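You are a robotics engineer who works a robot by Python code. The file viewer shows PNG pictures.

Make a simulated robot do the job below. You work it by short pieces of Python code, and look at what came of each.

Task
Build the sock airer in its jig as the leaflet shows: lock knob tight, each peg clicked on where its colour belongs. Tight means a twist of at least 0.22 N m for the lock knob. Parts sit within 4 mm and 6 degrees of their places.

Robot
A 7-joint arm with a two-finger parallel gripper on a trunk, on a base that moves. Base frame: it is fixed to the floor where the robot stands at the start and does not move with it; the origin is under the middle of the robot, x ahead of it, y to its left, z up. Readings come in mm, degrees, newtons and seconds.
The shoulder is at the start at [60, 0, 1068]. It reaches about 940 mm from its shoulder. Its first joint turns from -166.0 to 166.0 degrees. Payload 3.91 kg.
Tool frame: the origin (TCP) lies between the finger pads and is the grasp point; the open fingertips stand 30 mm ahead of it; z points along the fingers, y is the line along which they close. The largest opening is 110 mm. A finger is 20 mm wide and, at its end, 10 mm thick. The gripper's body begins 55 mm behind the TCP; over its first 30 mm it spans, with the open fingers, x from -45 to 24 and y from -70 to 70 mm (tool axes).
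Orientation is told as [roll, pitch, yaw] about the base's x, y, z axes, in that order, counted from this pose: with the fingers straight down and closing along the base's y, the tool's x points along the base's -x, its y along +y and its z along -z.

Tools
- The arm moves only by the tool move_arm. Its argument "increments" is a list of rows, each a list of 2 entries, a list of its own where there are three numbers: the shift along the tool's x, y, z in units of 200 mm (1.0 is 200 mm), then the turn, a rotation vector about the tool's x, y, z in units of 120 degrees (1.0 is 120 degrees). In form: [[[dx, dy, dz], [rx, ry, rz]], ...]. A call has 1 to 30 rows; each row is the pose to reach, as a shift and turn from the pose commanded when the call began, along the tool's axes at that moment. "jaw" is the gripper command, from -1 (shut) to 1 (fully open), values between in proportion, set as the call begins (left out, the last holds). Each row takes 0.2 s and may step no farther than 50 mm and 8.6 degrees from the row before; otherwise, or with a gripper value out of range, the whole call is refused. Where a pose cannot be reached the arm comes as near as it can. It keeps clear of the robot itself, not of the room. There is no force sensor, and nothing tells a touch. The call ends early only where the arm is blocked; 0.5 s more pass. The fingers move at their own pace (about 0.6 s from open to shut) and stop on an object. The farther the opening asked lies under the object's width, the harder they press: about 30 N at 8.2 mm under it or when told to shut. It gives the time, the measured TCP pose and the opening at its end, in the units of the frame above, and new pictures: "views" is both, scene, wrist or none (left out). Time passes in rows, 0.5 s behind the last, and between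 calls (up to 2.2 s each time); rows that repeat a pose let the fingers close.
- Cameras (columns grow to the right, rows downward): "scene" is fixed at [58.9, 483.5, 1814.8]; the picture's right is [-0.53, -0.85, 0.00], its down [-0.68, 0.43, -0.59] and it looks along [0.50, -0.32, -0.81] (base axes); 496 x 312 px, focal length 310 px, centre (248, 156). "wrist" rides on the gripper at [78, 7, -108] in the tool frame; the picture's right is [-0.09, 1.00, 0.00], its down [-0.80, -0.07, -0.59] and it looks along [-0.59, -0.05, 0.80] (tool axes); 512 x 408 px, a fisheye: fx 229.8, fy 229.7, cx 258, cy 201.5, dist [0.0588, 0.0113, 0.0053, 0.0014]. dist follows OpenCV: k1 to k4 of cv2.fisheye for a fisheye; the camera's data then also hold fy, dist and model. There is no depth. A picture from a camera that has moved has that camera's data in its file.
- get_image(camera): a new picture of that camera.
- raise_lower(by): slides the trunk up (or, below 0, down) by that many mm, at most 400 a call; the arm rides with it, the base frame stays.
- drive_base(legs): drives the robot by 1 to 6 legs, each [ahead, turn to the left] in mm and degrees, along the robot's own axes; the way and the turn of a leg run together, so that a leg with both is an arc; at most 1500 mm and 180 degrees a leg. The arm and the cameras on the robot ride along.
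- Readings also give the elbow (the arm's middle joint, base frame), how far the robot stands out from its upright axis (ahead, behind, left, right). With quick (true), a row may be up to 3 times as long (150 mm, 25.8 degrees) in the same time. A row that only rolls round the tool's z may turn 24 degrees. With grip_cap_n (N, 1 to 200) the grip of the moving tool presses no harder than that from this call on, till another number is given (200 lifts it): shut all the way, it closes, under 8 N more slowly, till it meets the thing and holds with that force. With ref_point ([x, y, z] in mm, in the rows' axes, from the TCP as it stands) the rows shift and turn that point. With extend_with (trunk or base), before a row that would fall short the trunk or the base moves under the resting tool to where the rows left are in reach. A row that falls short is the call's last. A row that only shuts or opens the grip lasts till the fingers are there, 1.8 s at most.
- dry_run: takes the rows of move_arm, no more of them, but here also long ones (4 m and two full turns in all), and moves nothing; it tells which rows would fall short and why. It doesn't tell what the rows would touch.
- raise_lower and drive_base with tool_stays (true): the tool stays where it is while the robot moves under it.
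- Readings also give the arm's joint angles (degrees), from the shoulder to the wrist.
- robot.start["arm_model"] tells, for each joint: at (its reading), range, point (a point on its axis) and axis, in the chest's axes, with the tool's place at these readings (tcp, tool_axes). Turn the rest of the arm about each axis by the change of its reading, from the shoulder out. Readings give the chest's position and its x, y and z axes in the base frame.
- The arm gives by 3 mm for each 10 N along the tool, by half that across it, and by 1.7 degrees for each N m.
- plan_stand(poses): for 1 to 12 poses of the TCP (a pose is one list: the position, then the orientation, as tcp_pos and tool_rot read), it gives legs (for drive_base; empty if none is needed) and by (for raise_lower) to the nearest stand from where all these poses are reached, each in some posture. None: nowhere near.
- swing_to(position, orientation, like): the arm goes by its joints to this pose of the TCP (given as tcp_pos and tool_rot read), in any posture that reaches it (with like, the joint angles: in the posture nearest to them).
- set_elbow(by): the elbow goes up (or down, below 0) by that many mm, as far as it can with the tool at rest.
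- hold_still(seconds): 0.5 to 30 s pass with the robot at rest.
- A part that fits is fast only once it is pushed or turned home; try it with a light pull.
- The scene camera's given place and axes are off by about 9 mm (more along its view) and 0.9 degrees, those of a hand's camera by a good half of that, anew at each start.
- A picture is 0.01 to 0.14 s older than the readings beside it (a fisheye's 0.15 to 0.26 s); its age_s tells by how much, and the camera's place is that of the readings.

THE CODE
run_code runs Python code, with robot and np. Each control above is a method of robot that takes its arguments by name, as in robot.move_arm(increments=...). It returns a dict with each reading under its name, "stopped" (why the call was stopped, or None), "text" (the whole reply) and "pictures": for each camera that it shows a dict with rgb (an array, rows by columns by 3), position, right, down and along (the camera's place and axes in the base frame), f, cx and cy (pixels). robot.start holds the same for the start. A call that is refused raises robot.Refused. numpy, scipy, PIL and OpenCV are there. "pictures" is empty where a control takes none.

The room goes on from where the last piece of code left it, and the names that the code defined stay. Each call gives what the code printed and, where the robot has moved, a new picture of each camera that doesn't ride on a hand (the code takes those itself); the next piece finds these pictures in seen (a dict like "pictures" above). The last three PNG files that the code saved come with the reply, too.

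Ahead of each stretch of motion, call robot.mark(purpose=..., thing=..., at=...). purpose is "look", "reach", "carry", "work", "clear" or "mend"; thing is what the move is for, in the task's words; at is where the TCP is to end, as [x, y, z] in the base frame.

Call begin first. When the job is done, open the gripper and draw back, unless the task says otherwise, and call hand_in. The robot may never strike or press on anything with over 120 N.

Request:
begin()

```text
The code runs in /workdir/runs/start0.
time_s: 0.0
tcp_pos: [252.4, -241.8, 1094.2]
tool_rot: [-0.1, 0.0, 0.0]
finger_gap: 109.9
joint angles: [14.0, -8.6, -34.0, 128.6, -5.7, 58.7, -44.7]
elbow: [25.9, -14.3, 1447.1]
trunk travel left (down, up): [-513.0, 97.0]
robot x, y, heading: [0.0, 0.4, 0.3]
stands out: [311.0, 250.0, 258.0, 311.0]
chest position: [-0.3, -0.3, 1067.7]
chest axes: [[1.0, 0.0, 0.0], [0.0, 1.0, 0.0], [0.0, 0.0, 1.0]]
at 0 s; pictures: scene
```

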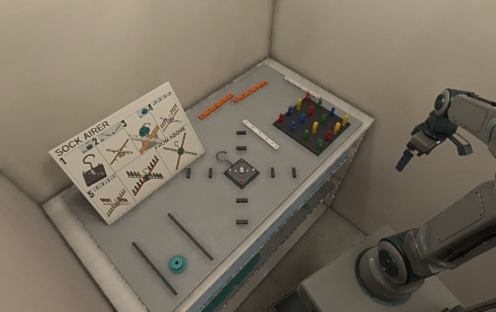

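```python
import numpy as np, cv2
from PIL import Image
s=robot.start
for k,v in s.items():
    if k not in('pictures',): print(k, v)
print(s['pictures'].keys())
for k,p in s['pictures'].items():
    print(k,{a:b for a,b in p.items() if a!='rgb'})
r=robot.get_image(camera='wrist')
p=r['pictures']['wrist']
print({a:b for a,b in p.items() if a!='rgb'})
Image.fromarray(p['rgb']).resize((1024,816),Image.LANCZOS).save('w.png')
sc=s['pictures']['scene']['rgb']
Image.fromarray(sc).resize((1488,936),Image.LANCZOS).save('s.png')
```

```text
stopped None
text time_s: 0.0
tcp_pos: [252.4, -241.8, 1094.2]
tool_rot: [-0.1, 0.0, 0.0]
finger_gap: 109.9
joint angles: [14.0, -8.6, -34.0, 128.6, -5.7, 58.7, -44.7]
elbow: [25.9, -14.3, 1447.1]
trunk travel left (down, up): [-513.0, 97.0]
robot x, y, heading: [0.0, 0.4, 0.3]
stands out: [311.0, 250.0, 258.0, 311.0]
chest position: [-0.3, -0.3, 1067.7]
chest axes: [[1.0, 0.0, 0.0], [0.0, 1.0, 0.0], [0.0, 0.0, 1.0]]
time_s 0.0
tcp_pos [252.4, -241.8, 1094.2]
tool_rot [-0.1, 0.0, 0.0]
finger_gap 109.9
joint angles [14.0, -8.6, -34.0, 128.6, -5.7, 58.7, -44.7]
elbow [25.9, -14.3, 1447.1]
trunk travel left (down, up) [-513.0, 97.0]
robot x, y, heading [0.0, 0.4, 0.3]
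stands out [311.0, 250.0, 258.0, 311.0]
chest position [-0.3, -0.3, 1067.7]
chest axes [[1.0, 0.0, 0.0], [0.0, 1.0, 0.0], [0.0, 0.0, 1.0]]
arm_model {'at': [13.95, -8.65, -34.04, 128.65, -5.66, 58.66, -44.73], 'range': [[-164.0, 164.0], [-84.0, 118.0], [-147.0, 147.0], [2.0, 147.0], [-164.0, 164.0], [-115.0, 115.0], [-172.0, 172.0]], 'point': [[60.0, 0.0, -159.9], [60.0, 0.0, 0.1], [43.4, 4.1, 112.8], [29.5, -14.2, 380.5], [108.8, -98.0, 354.3], [253.1, -241.1, 230.5], [253.1, -241.1, 160.5]], 'axis': [[0.0, 0.0, -1.0], [0.2411, 0.9705, 0.0], [-0.1459, 0.0362, 0.9886], [0.7368, 0.6708, 0.0841], [0.6067, -0.6012, -0.5201], [0.7038, 0.7104, -0.0001], [-0.0001, 0.0, -1.0]], 'slides': [False, False, False, False, False, False, False], 'tcp': [253.1, -241.1, 25.5], 'tool_axes': [[-1.0, 0.0, 0.0001], [0.0, 1.0, 0.0], [-0.0001, 0.0, -1.0]]}
dict_keys(['scene', 'wrist'])
scene {'position': array([  58.9,  483.5, 1814.8]), 'right': array([-0.5333, -0.8459,  0.    ]), 'down': array([-0.6823,  0.4301, -0.5911]), 'along': array([ 0.5   , -0.3152, -0.8066]), 'f': 309.9, 'cx': 248.0, 'cy': 156.0, 'age_s': 0.037}
wrist {'position': array([ 175.9, -233.5, 1201.8]), 'right': array([8.89e-02, 9.96e-01, 8.00e-04]), 'down': array([ 0.7999, -0.0719,  0.5958]), 'along': array([ 0.5935, -0.0523, -0.8031]), 'f': 229.8, 'cx': 258.0, 'cy': 201.5, 'fy': 229.7, 'dist': array([0.0588, 0.0113, 0.0053, 0.0014]), 'model': 'fisheye', 'age_s': 0.172}
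{'position': array([ 175.9, -233.5, 1201.8]), 'right': array([8.89e-02, 9.96e-01, 8.00e-04]), 'down': array([ 0.7999, -0.0719,  0.5958]), 'along': array([ 0.5935, -0.0523, -0.8031]), 'f': 229.8, 'cx': 258.0, 'cy': 201.5, 'fy': 229.7, 'dist': array([0.0588, 0.0113, 0.0053, 0.0014]), 'model': 'fisheye', 'age_s': 0.172}
at 0 s; pictures: w.png, s.png
```

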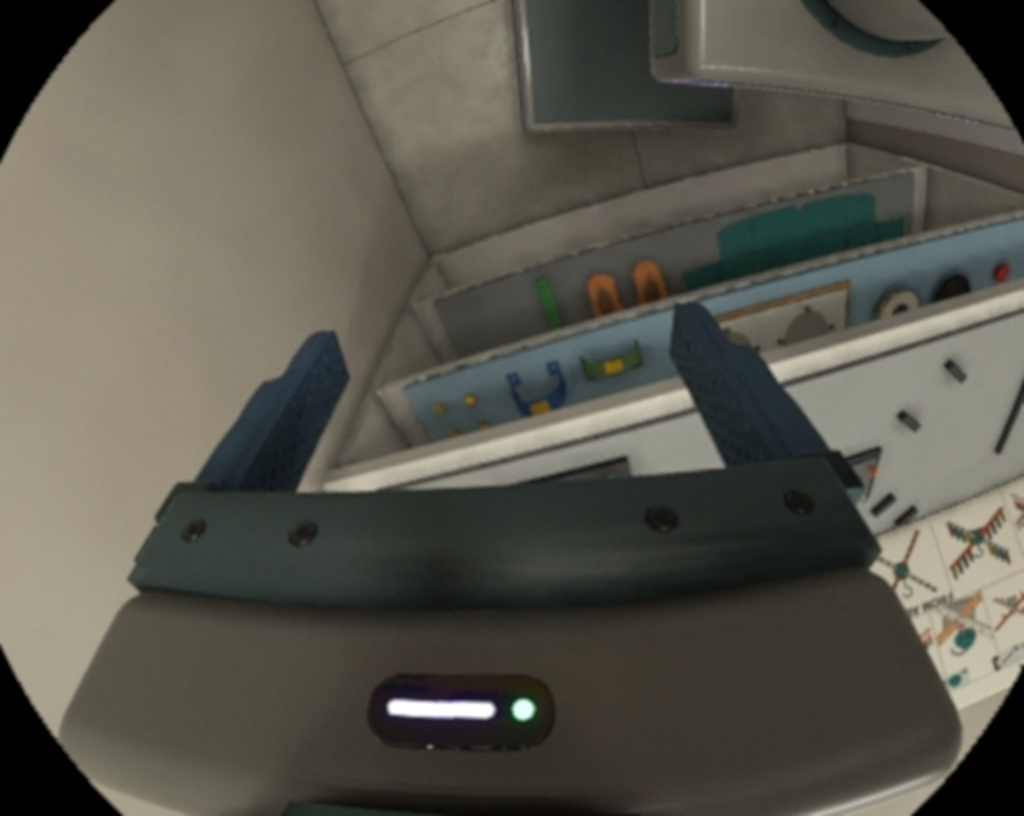

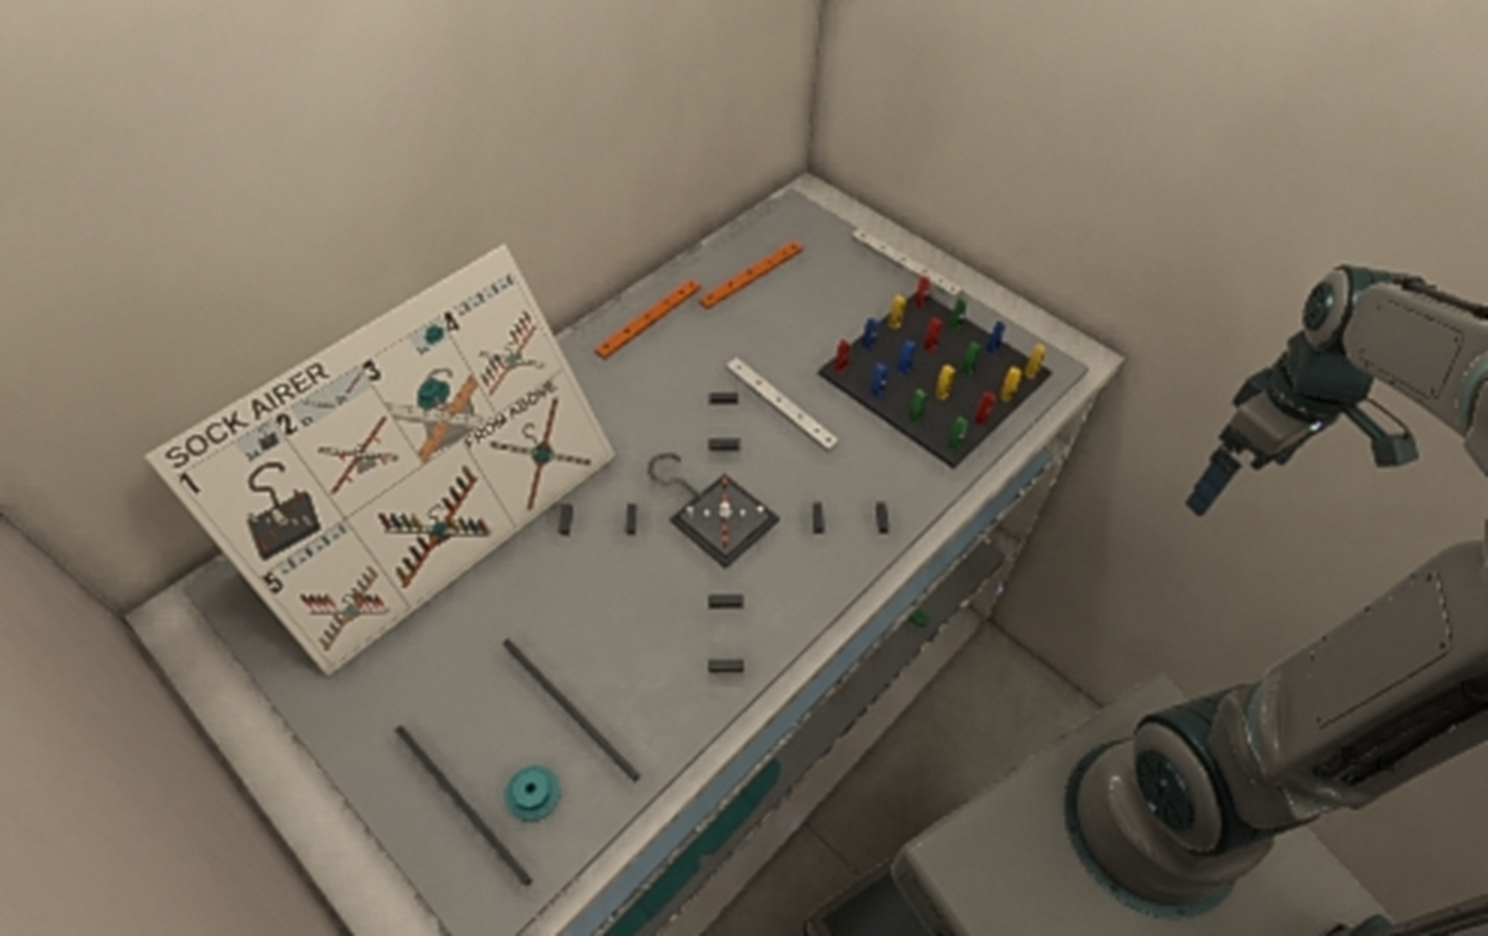

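```python
def avg(cam,n=8):
    ims=[];
    for i in range(n):
        p=robot.get_image(camera=cam)['pictures'][cam]; ims.append(p['rgb'].astype(float))
    p=dict(p); p['rgb']=np.mean(ims,0); p['sd']=np.std(ims,0).mean()
    return p
def crop(p,x0,y0,x1,y1,k,name,gain=1.0):
    im=p['rgb'][y0:y1,x0:x1]*gain
    im=cv2.resize(np.clip(im,0,255).astype(np.float32),None,fx=k,fy=k,interpolation=cv2.INTER_CUBIC)
    Image.fromarray(np.clip(im,0,255).astype(np.uint8)).save(name)
S0=avg('scene',16); print(S0['sd'])
crop(S0,45,75,210,230,8,'a.png',1.4)
crop(S0,175,110,305,235,9,'b.png',1.4)
crop(S0,190,65,370,165,8,'c.png',1.4)
print(robot.start['time_s'], robot.get_image(camera='scene')['text'])
```

```text
0.7292647601370604
0.0 taken
at 0 s; pictures: a.png, b.png, c.png
```

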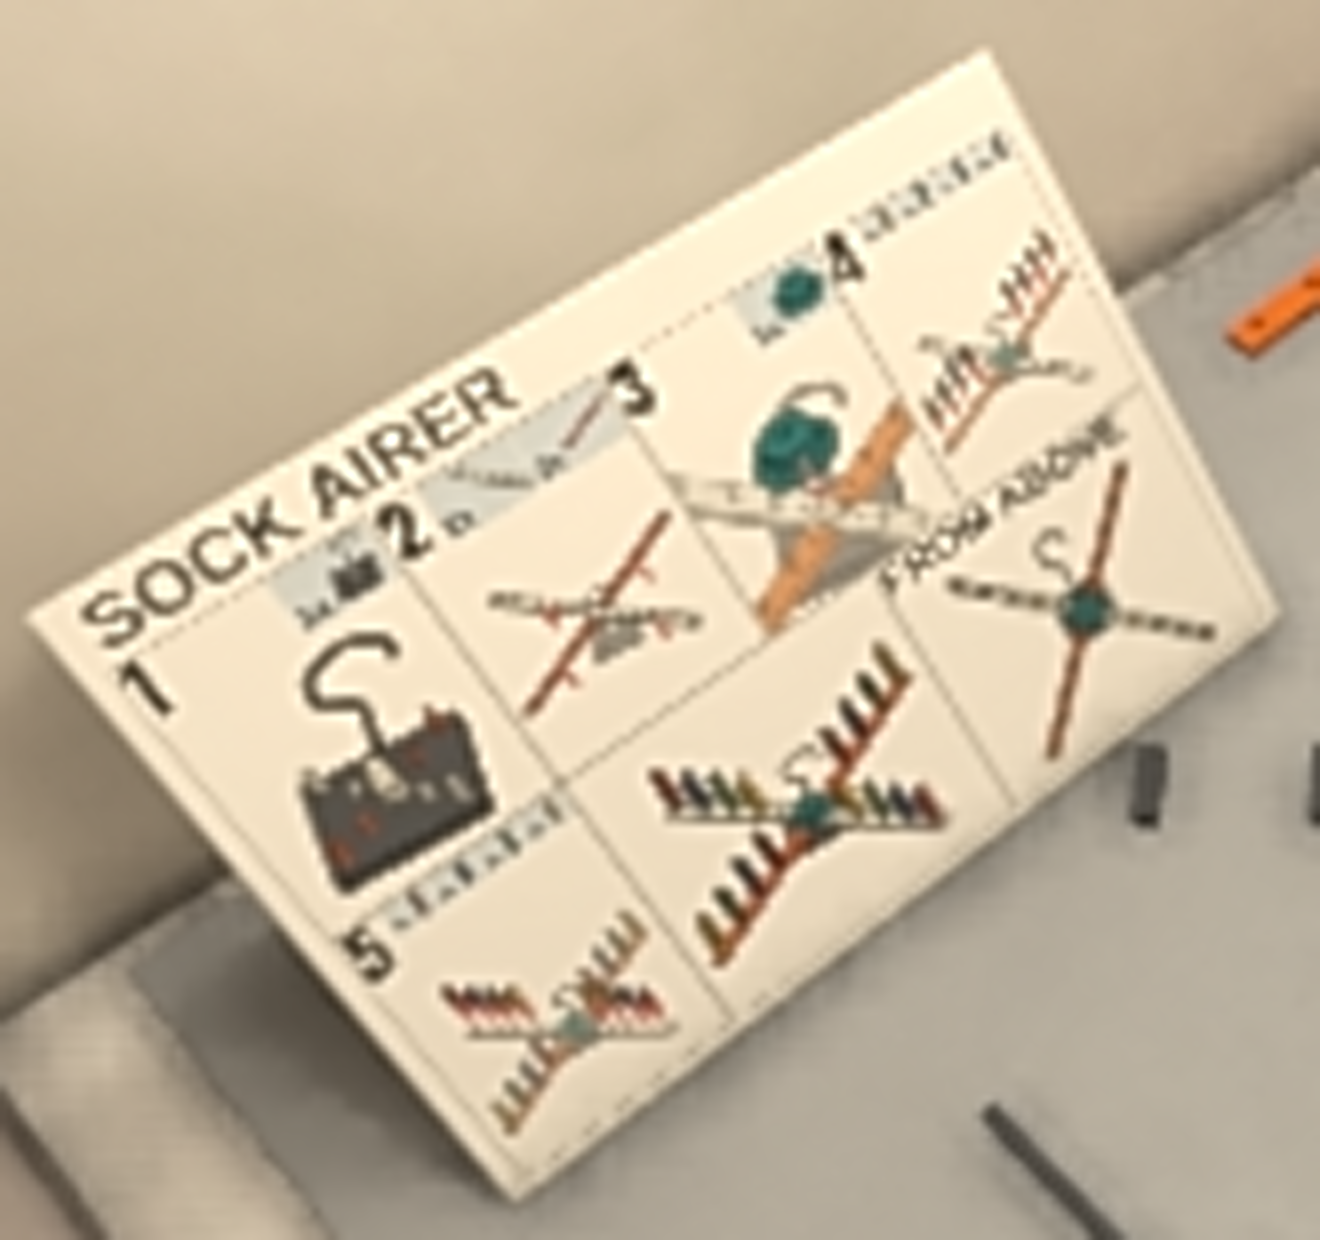

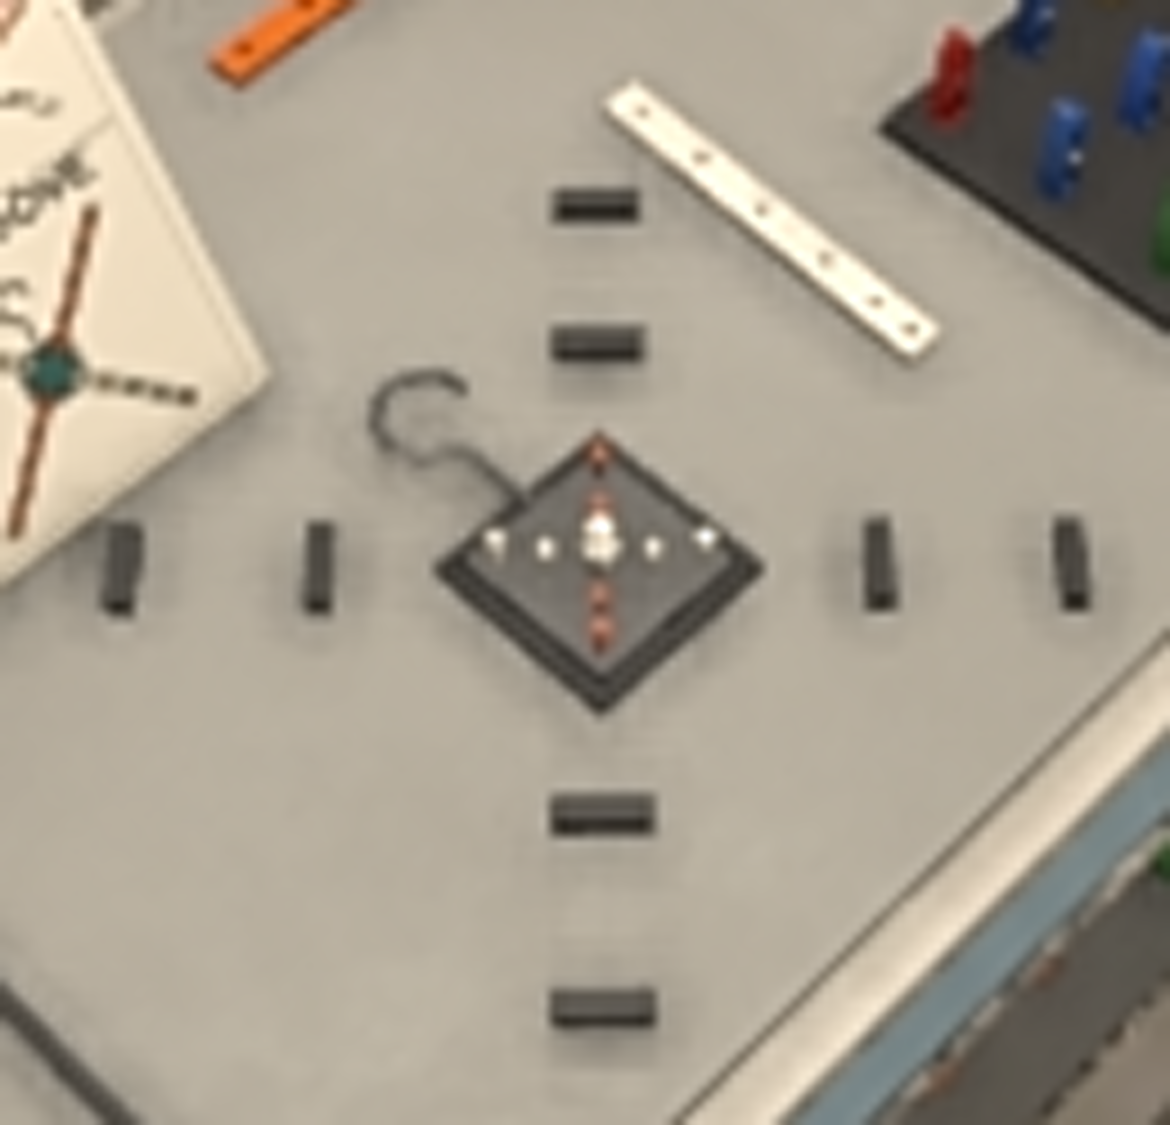

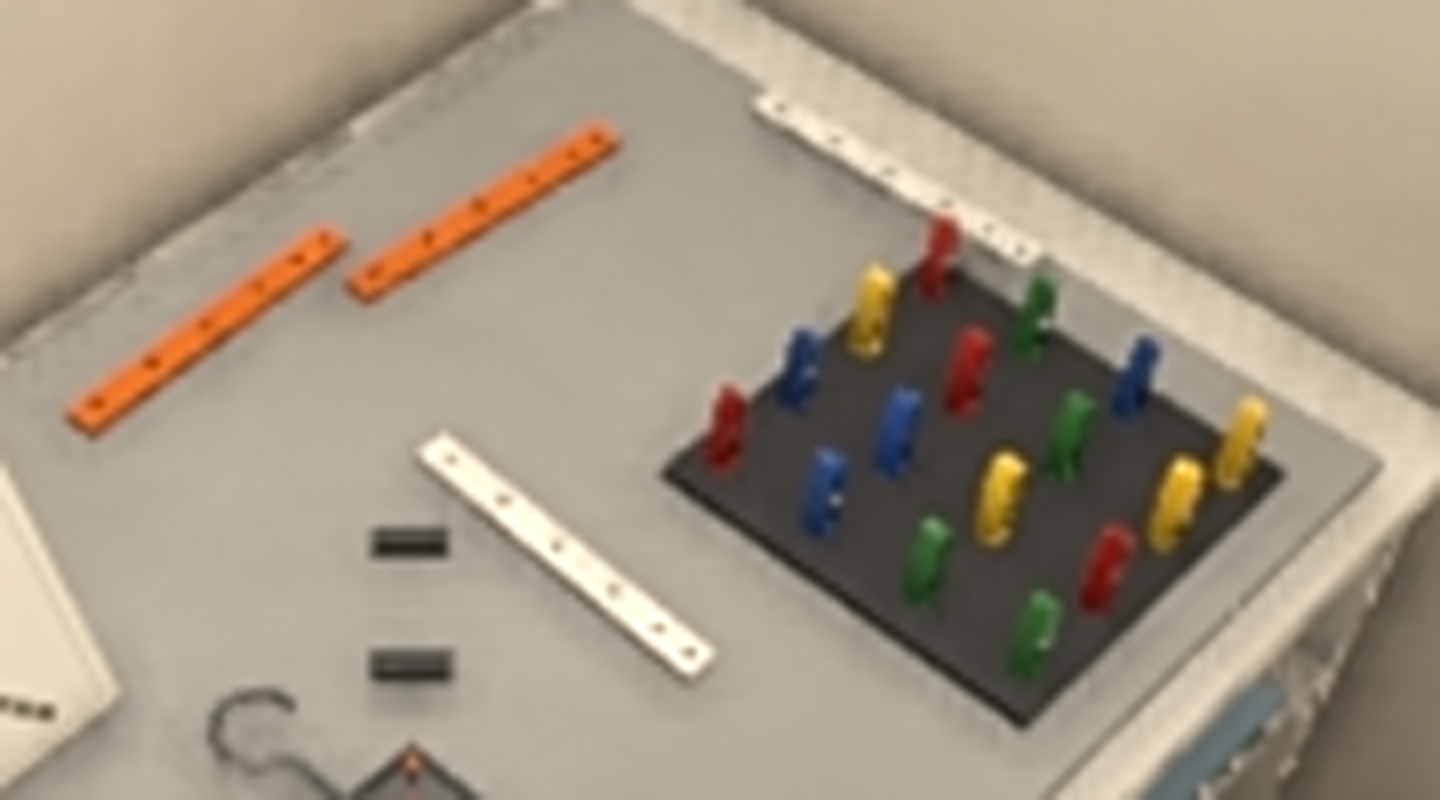

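```python
from scipy.spatial.transform import Rotation as Rot
from scipy.optimize import least_squares
def camR(p):
    R=np.array([p['right'],p['down'],p['along']],float).T
    u,_,vt=np.linalg.svd(R); return u@vt
def ray(p,uv):
    u,v=uv
    if 'dist' in p:
        x=(u-p['cx'])/p['f']; y=(v-p['cy'])/p['fy']
        td=np.hypot(x,y); k=p['dist']; t=td
        for i in range(20):
            t-= (t*(1+k[0]*t**2+k[1]*t**4+k[2]*t**6+k[3]*t**8)-td)/(1+3*k[0]*t**2+5*k[1]*t**4+7*k[2]*t**6+9*k[3]*t**8)
        d=np.array([np.sin(t)*x/max(td,1e-9),np.sin(t)*y/max(td,1e-9),np.cos(t)])
    else:
        d=np.array([(u-p['cx'])/p['f'],(v-p['cy'])/p['f'],1.]); d/=np.linalg.norm(d)
    return np.array(p['position'],float),camR(p)@d
def proj(p,X):
    X=np.asarray(X,float)
    c=(X-np.array(p['position']))@camR(p)
    if 'dist' in p:
        r=np.hypot(c[...,0],c[...,1]); t=np.arctan2(r,c[...,2]); k=p['dist']
        td=t*(1+k[0]*t**2+k[1]*t**4+k[2]*t**6+k[3]*t**8); r=np.maximum(r,1e-9)
        return np.stack([p['cx']+p['f']*td*c[...,0]/r,p['cy']+p['fy']*td*c[...,1]/r],-1)
    return np.stack([p['cx']+p['f']*c[...,0]/c[...,2],p['cy']+p['f']*c[...,1]/c[...,2]],-1)
def onz(p,uv,z):
    o,d=ray(p,uv); return o+d*(z-o[2])/d[2]
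def tri(obs):
    A=np.zeros((3,3));b=np.zeros(3)
    for p,uv in obs:
        o,d=ray(p,uv); M=np.eye(3)-np.outer(d,d); A+=M; b+=M@o
    X=np.linalg.solve(A,b)
    return X,[np.round(proj(p,X)-np.array(uv),1) for p,uv in obs]
np.set_printoptions(precision=2,suppress=True,linewidth=160)
W0=avg('wrist',8)
for a,b in [((955,370),(725,665)),((908,420),(725,600)),((1001,450),(637,778)),((628,460),(955,465))]:
    print(tri([(W0,((a[0]-.5)/2,(a[1]-.5)/2)),(S0,((b[0]-1)/3,(b[1]-1)/3))]))
crop(W0,400,150,512,360,6,'a.png',1.4)
```

```text
(array([438.59, 269.61, 846.53]), [array([-0.2,  1. ]), array([0.2, 0.7])])
(array([509.86, 226.51, 845.62]), [array([-0.1,  0.5]), array([0.1, 0.4])])
(array([450.34, 383.94, 882.3 ]), [array([ 12.9, -29.3]), array([ -3.4, -26.6])])
(array([ 529.51, -139.09,  835.73]), [array([ 0.7, -2.1]), array([-0. , -1.3])])
at 0 s; pictures: a.png
```

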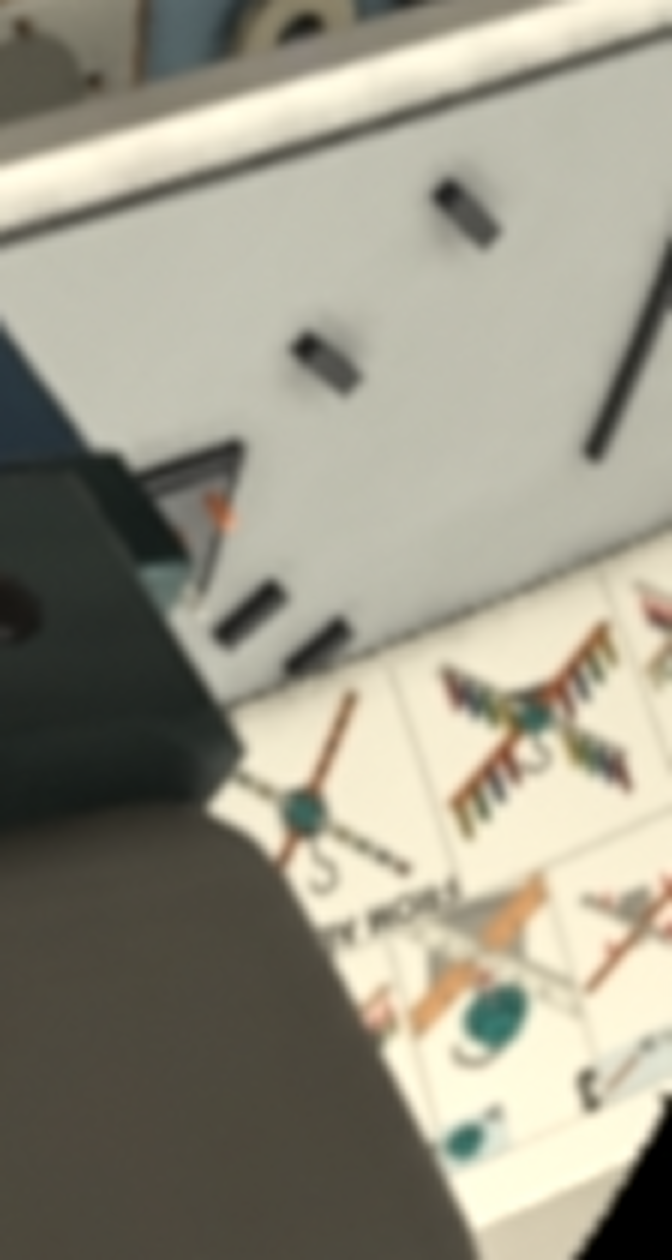

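```python
def ortho(p,x0,x1,y0,y1,z,k,name=None,grid=50,gain=1.3):
    # image: up=+x, left=+y
    xs=np.arange(x1,x0,-1/k); ys=np.arange(y1,y0,-1/k)
    X,Y=np.meshgrid(xs,ys,indexing='ij')
    uv=proj(p,np.stack([X,Y,np.full_like(X,z)],-1)).astype(np.float32)
    im=cv2.remap(p['rgb'].astype(np.float32),uv[...,0],uv[...,1],cv2.INTER_CUBIC)
    im=np.ascontiguousarray(np.clip(im*gain,0,255).astype(np.uint8))
    if grid:
        for gx in np.arange(np.ceil(x0/grid)*grid,x1,grid):
            r=int(round((x1-gx)*k)); cv2.line(im,(0,r),(12,r),(255,0,0),1); cv2.putText(im,'%d'%gx,(14,r+4),0,0.4,(255,0,0),1)
            for gy in np.arange(np.ceil(y0/grid)*grid,y1,grid):
                c=int(round((y1-gy)*k)); cv2.circle(im,(c,r),1,(255,0,255),-1)
        for gy in np.arange(np.ceil(y0/grid)*grid,y1,grid):
            c=int(round((y1-gy)*k)); cv2.line(im,(c,0),(c,12),(255,0,0),1); cv2.putText(im,'%d'%gy,(c-12,24),0,0.4,(255,0,0),1)
    if name: Image.fromarray(im).save(name)
    return im
ortho(S0,250,1150,-500,750,832,1.2,'a.png');
for n,uv in dict(tl=(147,455),tr=(505,243),br=(614,457),bl=(329,675)).items(): print(n,onz(S0,((uv[0]-1)/3,(uv[1]-1)/3),832))
```

```text
tl [1110.23  757.52  832.  ]
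tr [1250.22  184.89  832.  ]
br [777.24 235.53 832.  ]
bl [674.7  649.75 832.  ]
at 0 s; pictures: a.png
```

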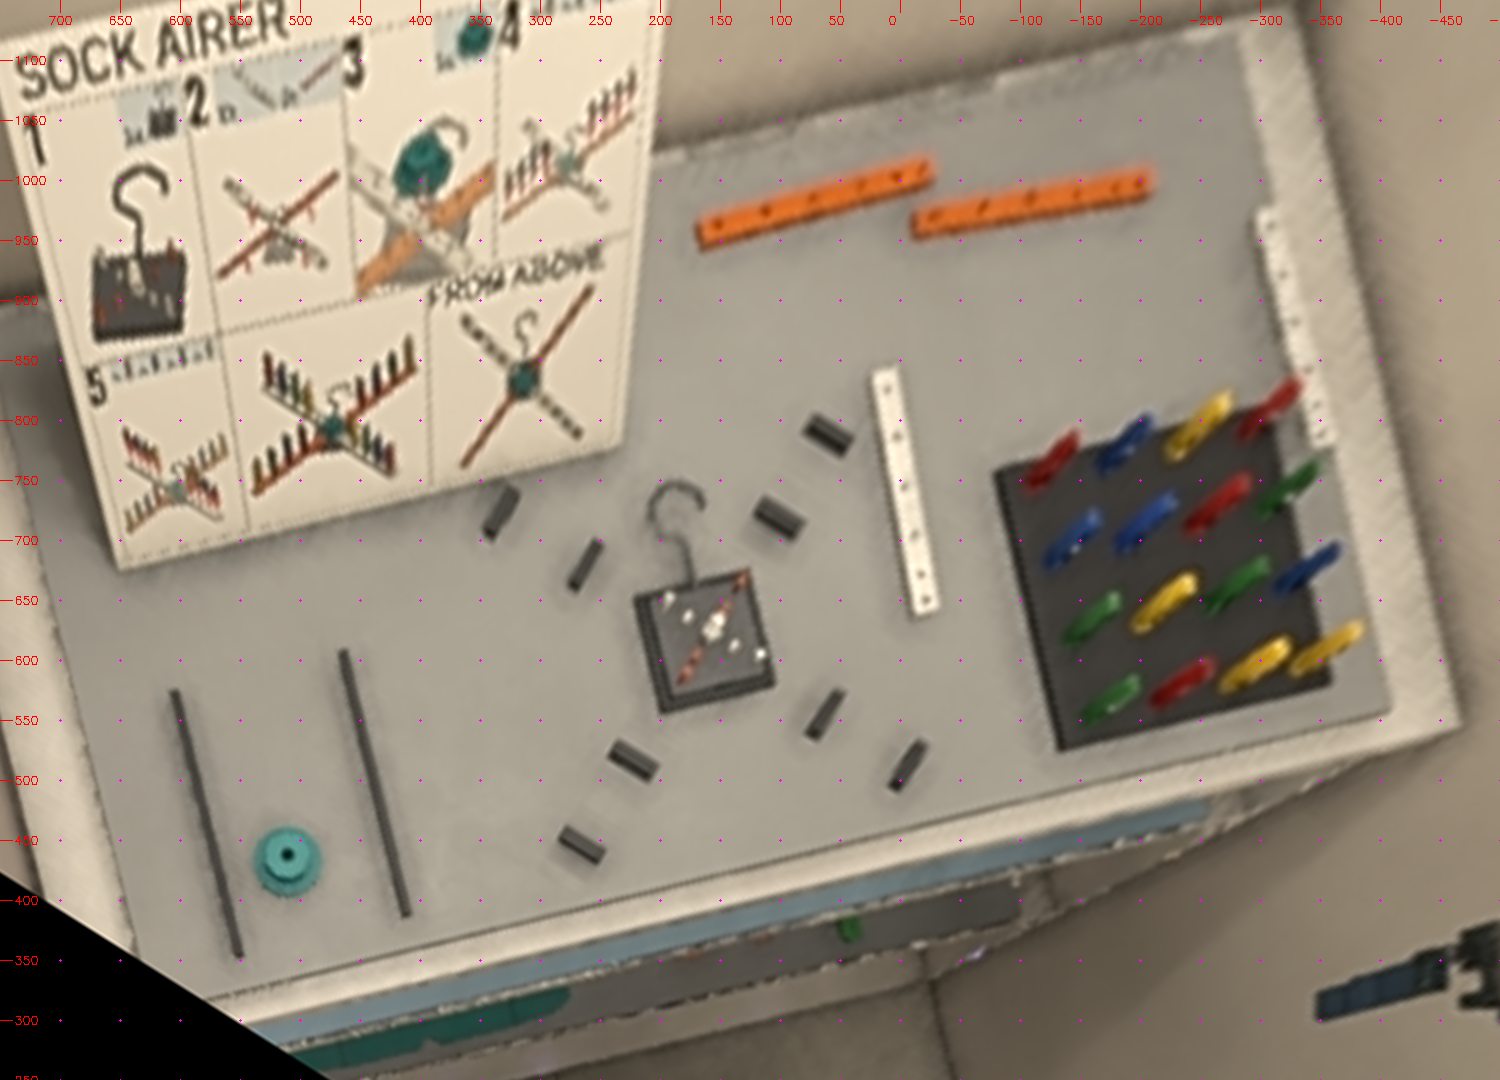

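```python
def s3(u,v): return ((u-1)/3,(v-1)/3)
def w2(u,v): return ((u-.5)/2,(v-.5)/2)
print('table corners',[onz(S0,s3(*uv),830) for uv in [(805,173),(1124,358),(124,615)]])
print('floor-wall scene',[onz(S0,s3(*uv),0) for uv in [(992,620),(1103,705)]])
print('floor-wall wrist',[onz(W0,w2(*uv),0) for uv in [(318,8),(350,75),(428,252)]])
print('table fr corner',tri([(W0,w2(322,480)),(S0,s3(1124,358))]))
print('trunk corner',tri([(W0,w2(660,78)),(S0,s3(1165,678))]))
for z in (150,200,250,300): print('base',z,[onz(W0,w2(*uv),z) for uv in [(528,130),(735,122)]], onz(S0,s3(806,920),z))
crop(S0,370,70,496,200,8,'a.png',1.6)
crop(S0,230,170,496,312,5,'b.png',1.8)
crop(W0,130,0,512,250,4,'c.png',1.4)
th=13.3
for P in ([[985,70,862,0,0,th+90],[980,-110,862,0,0,th+90],[880,-330,862,0,0,th]],[[430,510,880,0,0,0],[610,165,900,0,0,0],[790,-290,900,0,0,0],[720,330,900,0,0,0]],[[985,70,862,0,0,th+90]],[[980,-110,862,0,0,th+90]],[[880,-330,862,0,0,th]]):
    print(robot.plan_stand(poses=P)['text'])
```

```text
table corners [array([1146.33, -323.53,  830.  ]), array([ 546.06, -468.4 ,  830.  ]), array([879.09, 830.99, 830.  ])]
floor-wall scene [array([ 556.57, -461.72,    0.  ]), array([ 289.33, -525.32,    0.  ])]
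floor-wall wrist [array([-127.18, -672.33,    0.  ]), array([  49.96, -622.5 ,    0.  ]), array([ 534.67, -504.64,    0.  ])]
table fr corner (array([ 572.76, -521.21,  791.16]), [array([ 2.9, -3.2]), array([ 1.2, -2.4])])
trunk corner (array([ 164.79, -131.74,  853.13]), [array([0.3, 1.7]), array([0.6, 0.5])])
base 150 [array([ 236.22, -213.55,  150.  ]), array([225.26, 247.27, 150.  ])] [262.99 236.72 150.  ]
base 200 [array([ 233.35, -214.5 ,  200.  ]), array([222.91, 224.42, 200.  ])] [256.86 244.14 200.  ]
base 250 [array([ 230.48, -215.45,  250.  ]), array([220.56, 201.56, 250.  ])] [250.73 251.55 250.  ]
base 300 [array([ 227.62, -216.4 ,  300.  ]), array([218.22, 178.71, 300.  ])] [244.6  258.96 300.  ]
legs: None
by: None
legs: [[150.0, 0.0], [0.0, 15.0]]
by: 0.0
legs: None
by: None
legs: None
by: None
legs: [[0.0, -53.1], [375.0, 0.0], [0.0, 68.1]]
by: 0.0
at 0 s; pictures: scene, a.png, b.png, c.png
```

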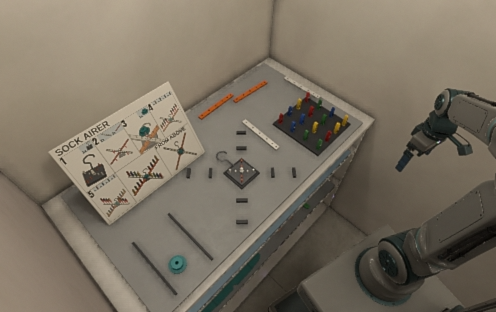

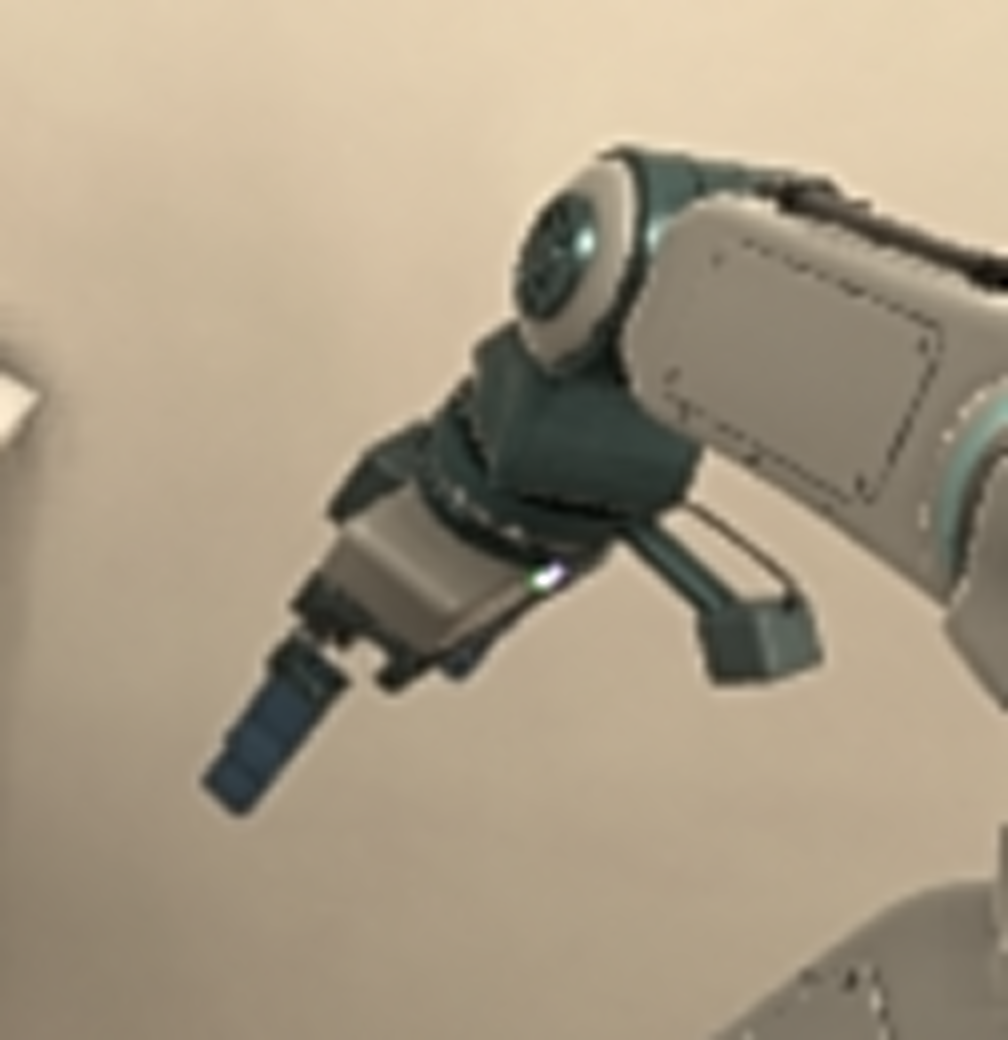

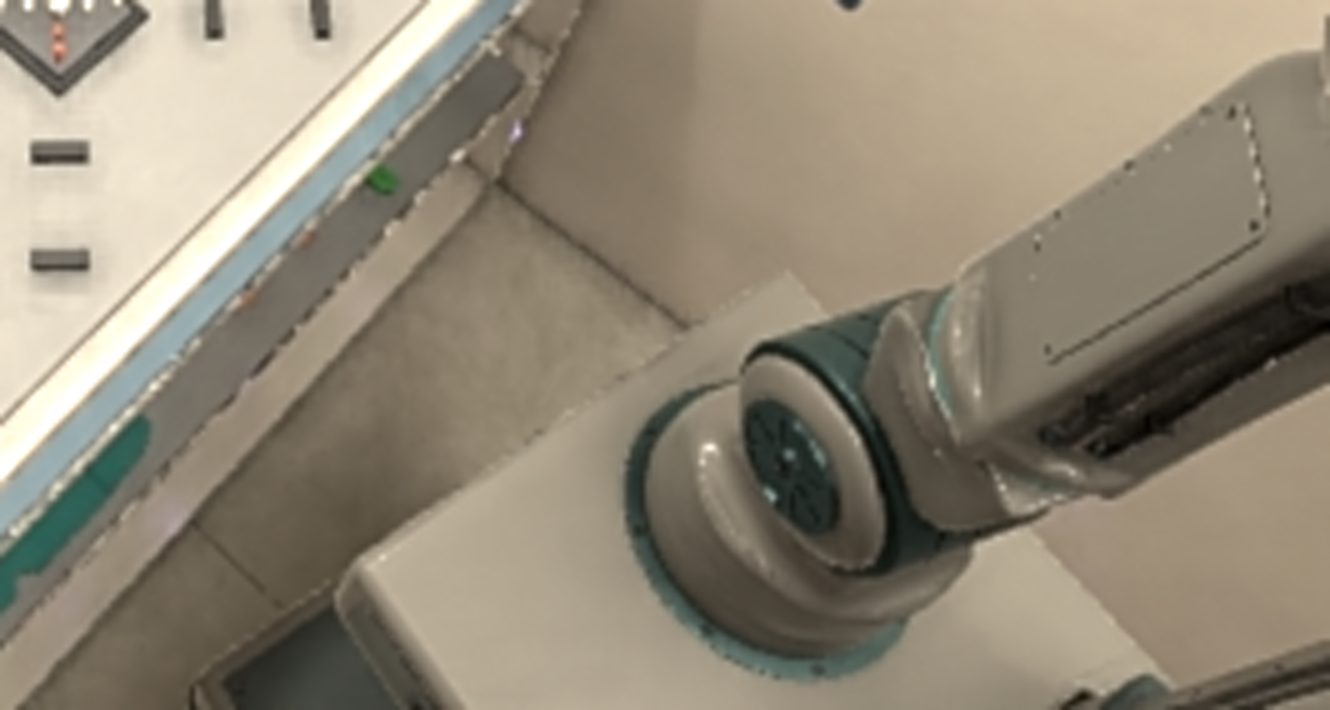

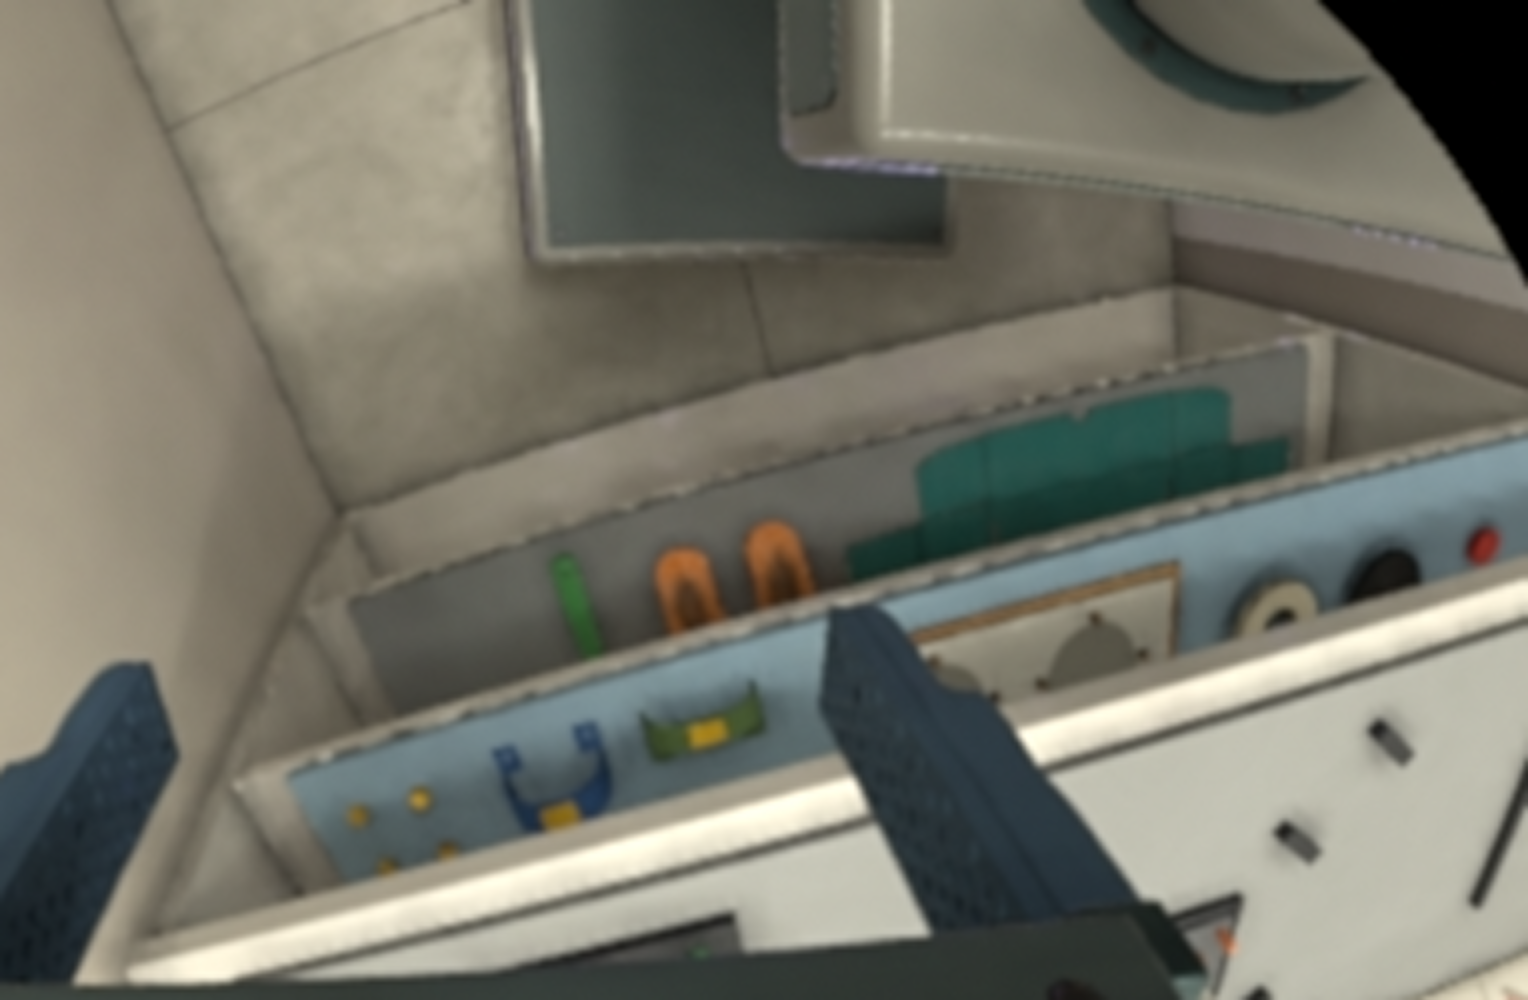

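```python
def c4(u,v): return (130+(u-1.5)/4,(v-1.5)/4)
pl=[onz(W0,c4(*uv),0) for uv in [(345,513),(770,374),(1170,285)]]
print('plinth',pl)
d=pl[2]-pl[0]; ang=np.degrees(np.arctan2(-d[0],d[1])); print(ang)
U=np.array([np.cos(np.radians(13.5)),np.sin(np.radians(13.5)),0]);V=np.array([-U[1],U[0],0])
print([ (p@U,p@V) for p in pl])
for z in (810,830,850):
    e=[onz(W0,c4(*uv),z) for uv in [(135,965),(500,862),(830,768),(1100,690),(1520,575)]]
    print(z,[(round(p@U),round(p@V)) for p in e])
    e=[onz(S0,s3(*uv),z) for uv in [(1124,358),(900,590),(700,780)]]
    print(' scene',z,[(round(p@U),round(p@V)) for p in e])
print('wall',[(round(p@U),round(p@V)) for p in [onz(W0,w2(*uv),0) for uv in [(318,8),(350,75),(428,252)]]])
AM=robot.start['arm_model']
AT=np.array(AM['at']);PT=np.array(AM['point']);AX=np.array(AM['axis']);AX/=np.linalg.norm(AX,axis=1)[:,None];RNG=np.array(AM['range'])
def fk(q,full=False):
    R=np.eye(3);t=np.zeros(3);pts=[]
    for i in range(7):
        pts.append(R@PT[i]+t)
        Ri=Rot.from_rotvec(AX[i]*np.radians(q[i]-AT[i])).as_matrix()
        t=R@(PT[i]-Ri@PT[i])+t; R=R@Ri
    P=R@np.array(AM['tcp'])+t; Rt=R@np.array(AM['tool_axes']).T
    return (P,Rt,pts) if full else (P,Rt)
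for q4 in (2,5,10,15,20,25,30,40):
    q=AT.copy();q[3]=q4;P,Rt,pts=fk(q,True);print(q4,np.linalg.norm(pts[5]-pts[1]))
print(fk(np.zeros(7),True))
```

```text
plinth [array([ 548.11, -495.12,    0.  ]), array([402.72,  77.98,   0.  ]), array([261.85, 656.68,   0.  ])]
13.957174490626036
[(np.float64(417.3856547228467), np.float64(-609.3958008924417)), (np.float64(409.7990985572278), np.float64(-18.184440816026484)), (np.float64(407.9157316517925), np.float64(577.4051258700064))]
810 [(434, -634), (425, -380), (421, -193), (419, -34), (421, 291)]
 scene 810 [(427, -604), (420, -72), (429, 260)]
830 [(418, -615), (410, -374), (406, -197), (403, -46), (406, 263)]
 scene 830 [(422, -583), (415, -61), (424, 264)]
850 [(402, -596), (394, -368), (390, -200), (388, -58), (390, 234)]
 scene 850 [(417, -562), (410, -51), (419, 268)]
wall [(-281, -624), (-97, -617), (402, -616)]
2 731.2961292822489
5 732.6903201148392
10 733.8996160086103
15 733.714193640826
20 732.134407720946
25 729.1632804213779
30 724.8064959405078
40 711.9719363585617
(array([ 60.02,  -0.05, 935.19]), array([[ 1., -0.,  0.],
       [ 0.,  1.,  0.],
       [-0., -0.,  1.]]), [array([  60. ,    0. , -159.9]), array([60. ,  0. ,  0.1]), array([ 60.05,  -0.02, 114.09]), array([ 97.79,  -0.02, 380.11]), array([ 60.  ,  -0.  , 492.23]), array([ 60.03,  -0.08, 730.19]), array([ 60.03,  -0.06, 800.19])])
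at 0 s; pictures: none, as the robot has not moved
```

```python
TH=13.8
U=np.array([np.cos(np.radians(TH)),np.sin(np.radians(TH)),0]);V=np.array([-U[1],U[0],0]);Z=np.array([0,0,1.])
def T(u,v,z): return U*u+V*v+Z*z
def toT(p): p=np.asarray(p,float); return np.stack([p@U,p@V,p[...,2]],-1)
robot.mark(purpose='reach',thing='white arm',at=[float(x) for x in T(40+252,-170-242,1094)])
r=robot.drive_base(legs=[[0,-76.5],[130,0],[63,90]])
print(r['text'])
W1=avg('wrist',6); S1=avg('scene',6)
print({a:b for a,b in S1.items() if a!='rgb'})
crop(W1,0,0,512,408,2.5,'a.png',1.3)
```

```text
time_s: 8.4
tcp_pos: [372.2, -345.2, 1094.6]
tool_rot: [-0.1, 0.0, 11.4]
finger_gap: 109.9
joint angles: [14.0, -8.7, -34.0, 128.7, -5.7, 58.7, -44.7]
elbow: [110.7, -165.7, 1444.0]
trunk travel left (down, up): [-513.0, 97.0]
robot x, y, heading: [76.9, -156.2, 11.5]
stands out: [310.0, 257.0, 258.0, 311.0]
chest position: [77.2, -159.2, 1067.5]
chest axes: [[0.9801, 0.1985, 0.0002], [-0.1985, 0.9801, 0.0], [-0.0002, -0.0001, 1.0]]
{'position': array([  58.9,  483.5, 1814.8]), 'right': array([-0.53, -0.85,  0.  ]), 'down': array([-0.68,  0.43, -0.59]), 'along': array([ 0.5 , -0.32, -0.81]), 'f': 309.9, 'cx': 248.0, 'cy': 156.0, 'age_s': 0.014, 'sd': np.float64(0.6636082541739617)}
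at 8 s; pictures: scene, a.png
```

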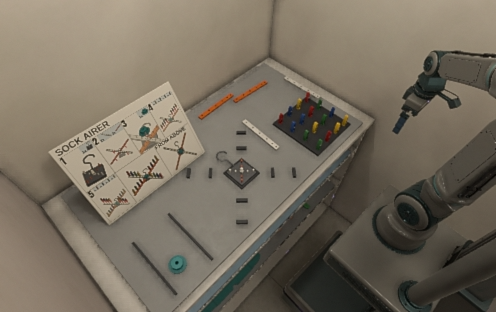

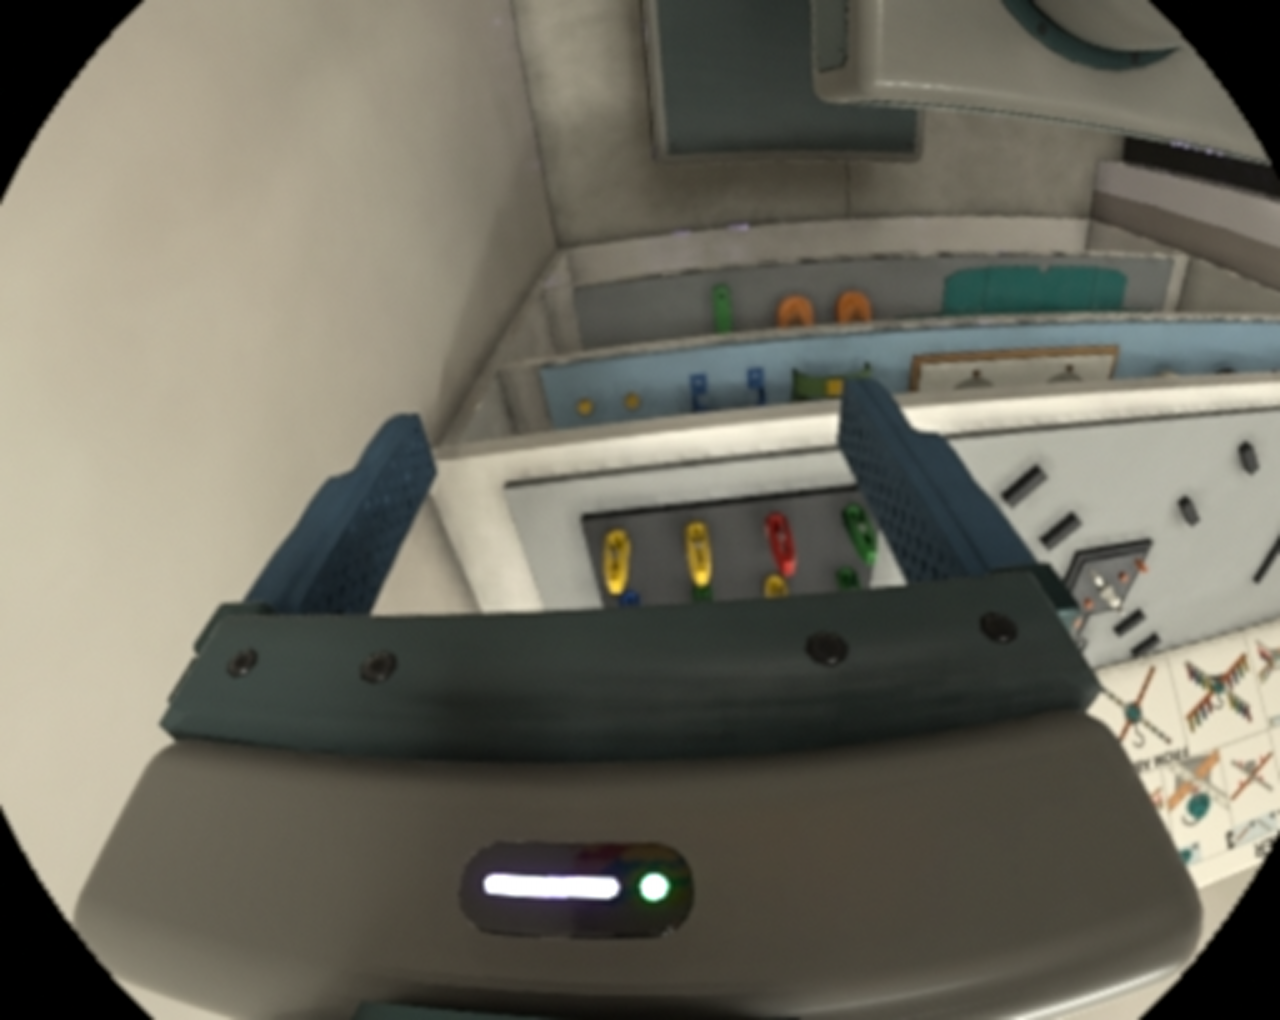

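```python
def w25(u,v): return ((u-.75)/2.5,(v-.75)/2.5)
print('plinth',[toT(onz(W1,w25(*uv),0)) for uv in [(557,246),(850,218),(1088,220)]])
print('wall',[toT(onz(W1,w25(*uv),0)) for uv in [(513,10),(532,130),(556,243)]])
for z in (150,200,250,300): print('base',z,[toT(onz(W1,w25(*uv),z)) for uv in [(656,160),(790,157),(921,160)]])
for z in (820,830,840): print('edge',z,[toT(onz(W1,w25(*uv),z)) for uv in [(436,447),(640,418),(1000,386),(1270,374)]])
for a,b in [((955,370),(1247,457)),((908,420),(1188,510)),((880,449),(1151,541))]:
    X,e=tri([(W0,w2(*a)),(W1,w25(*b))]);print(toT(X),e)
X,e=tri([(W0,w2(628,458)),(W1,w25(860,486))]);print(toT(X),e)
X,e=tri([(S0,s3(1052,373)),(W1,w25(585,517))]);print('tray',toT(X),e)
X,e=tri([(S0,s3(1088,369)),(W1,w25(506,486))]);print('mat',toT(X),e)
print(toT(np.array([76.9,-156.2,0])))
crop(S1,260,200,420,312,7,'a.png',2.0)
crop(W1,180,150,380,260,7,'b.png',1.3)
```

```text
plinth [array([ 408.05, -623.97,    0.  ]), array([412.35, -18.13,   0.  ]), array([413.76, 575.43,   0.  ])]
wall [array([ -63.22, -624.23,    0.  ]), array([ 169.38, -629.8 ,    0.  ]), array([ 401.5 , -624.83,    0.  ])]
base 150 [array([ 257.09, -403.38,  150.  ]), array([ 272.37, -173.91,  150.  ]), array([283.27,  68.03, 150.  ])]
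base 200 [array([ 254.49, -403.83,  200.  ]), array([ 269.05, -185.26,  200.  ]), array([279.43,  45.17, 200.  ])]
base 250 [array([ 251.89, -404.27,  250.  ]), array([ 265.72, -196.62,  250.  ]), array([275.59,  22.31, 250.  ])]
base 300 [array([ 249.3 , -404.72,  300.  ]), array([ 262.4 , -207.98,  300.  ]), array([271.75,  -0.54, 300.  ])]
edge 820 [array([ 404.56, -608.62,  820.  ]), array([ 402.4 , -443.54,  820.  ]), array([ 402.59, -154.57,  820.  ]), array([403.48, 178.66, 820.  ])]
edge 830 [array([ 399.27, -603.49,  830.  ]), array([ 397.17, -442.74,  830.  ]), array([ 397.35, -161.33,  830.  ]), array([398.21, 163.18, 830.  ])]
edge 840 [array([ 393.97, -598.37,  840.  ]), array([ 391.93, -441.93,  840.  ]), array([ 392.11, -168.09,  840.  ]), array([392.95, 147.69, 840.  ])]
[475.6  143.99 856.25] [array([-0.3, -0.3]), array([0.3, 0.4])]
[530.56  84.06 858.76] [array([-0.2, -0.2]), array([0.1, 0.2])]
[563.88  48.02 860.44] [array([-0.2, -0.3]), array([0.2, 0.3])]
[ 491.53 -265.8   821.45] [array([-1.5, -1.7]), array([1.4, 2.1])]
tray [ 482.79 -499.37  822.7 ] [array([-0.2, -0.9]), array([ 0.6, -1.8])]
mat [ 456.88 -565.57  800.12] [array([-0.2, -1.1]), array([ 0.8, -2.2])]
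[  37.42 -170.03    0.  ]
at 8 s; pictures: a.png, b.png
```

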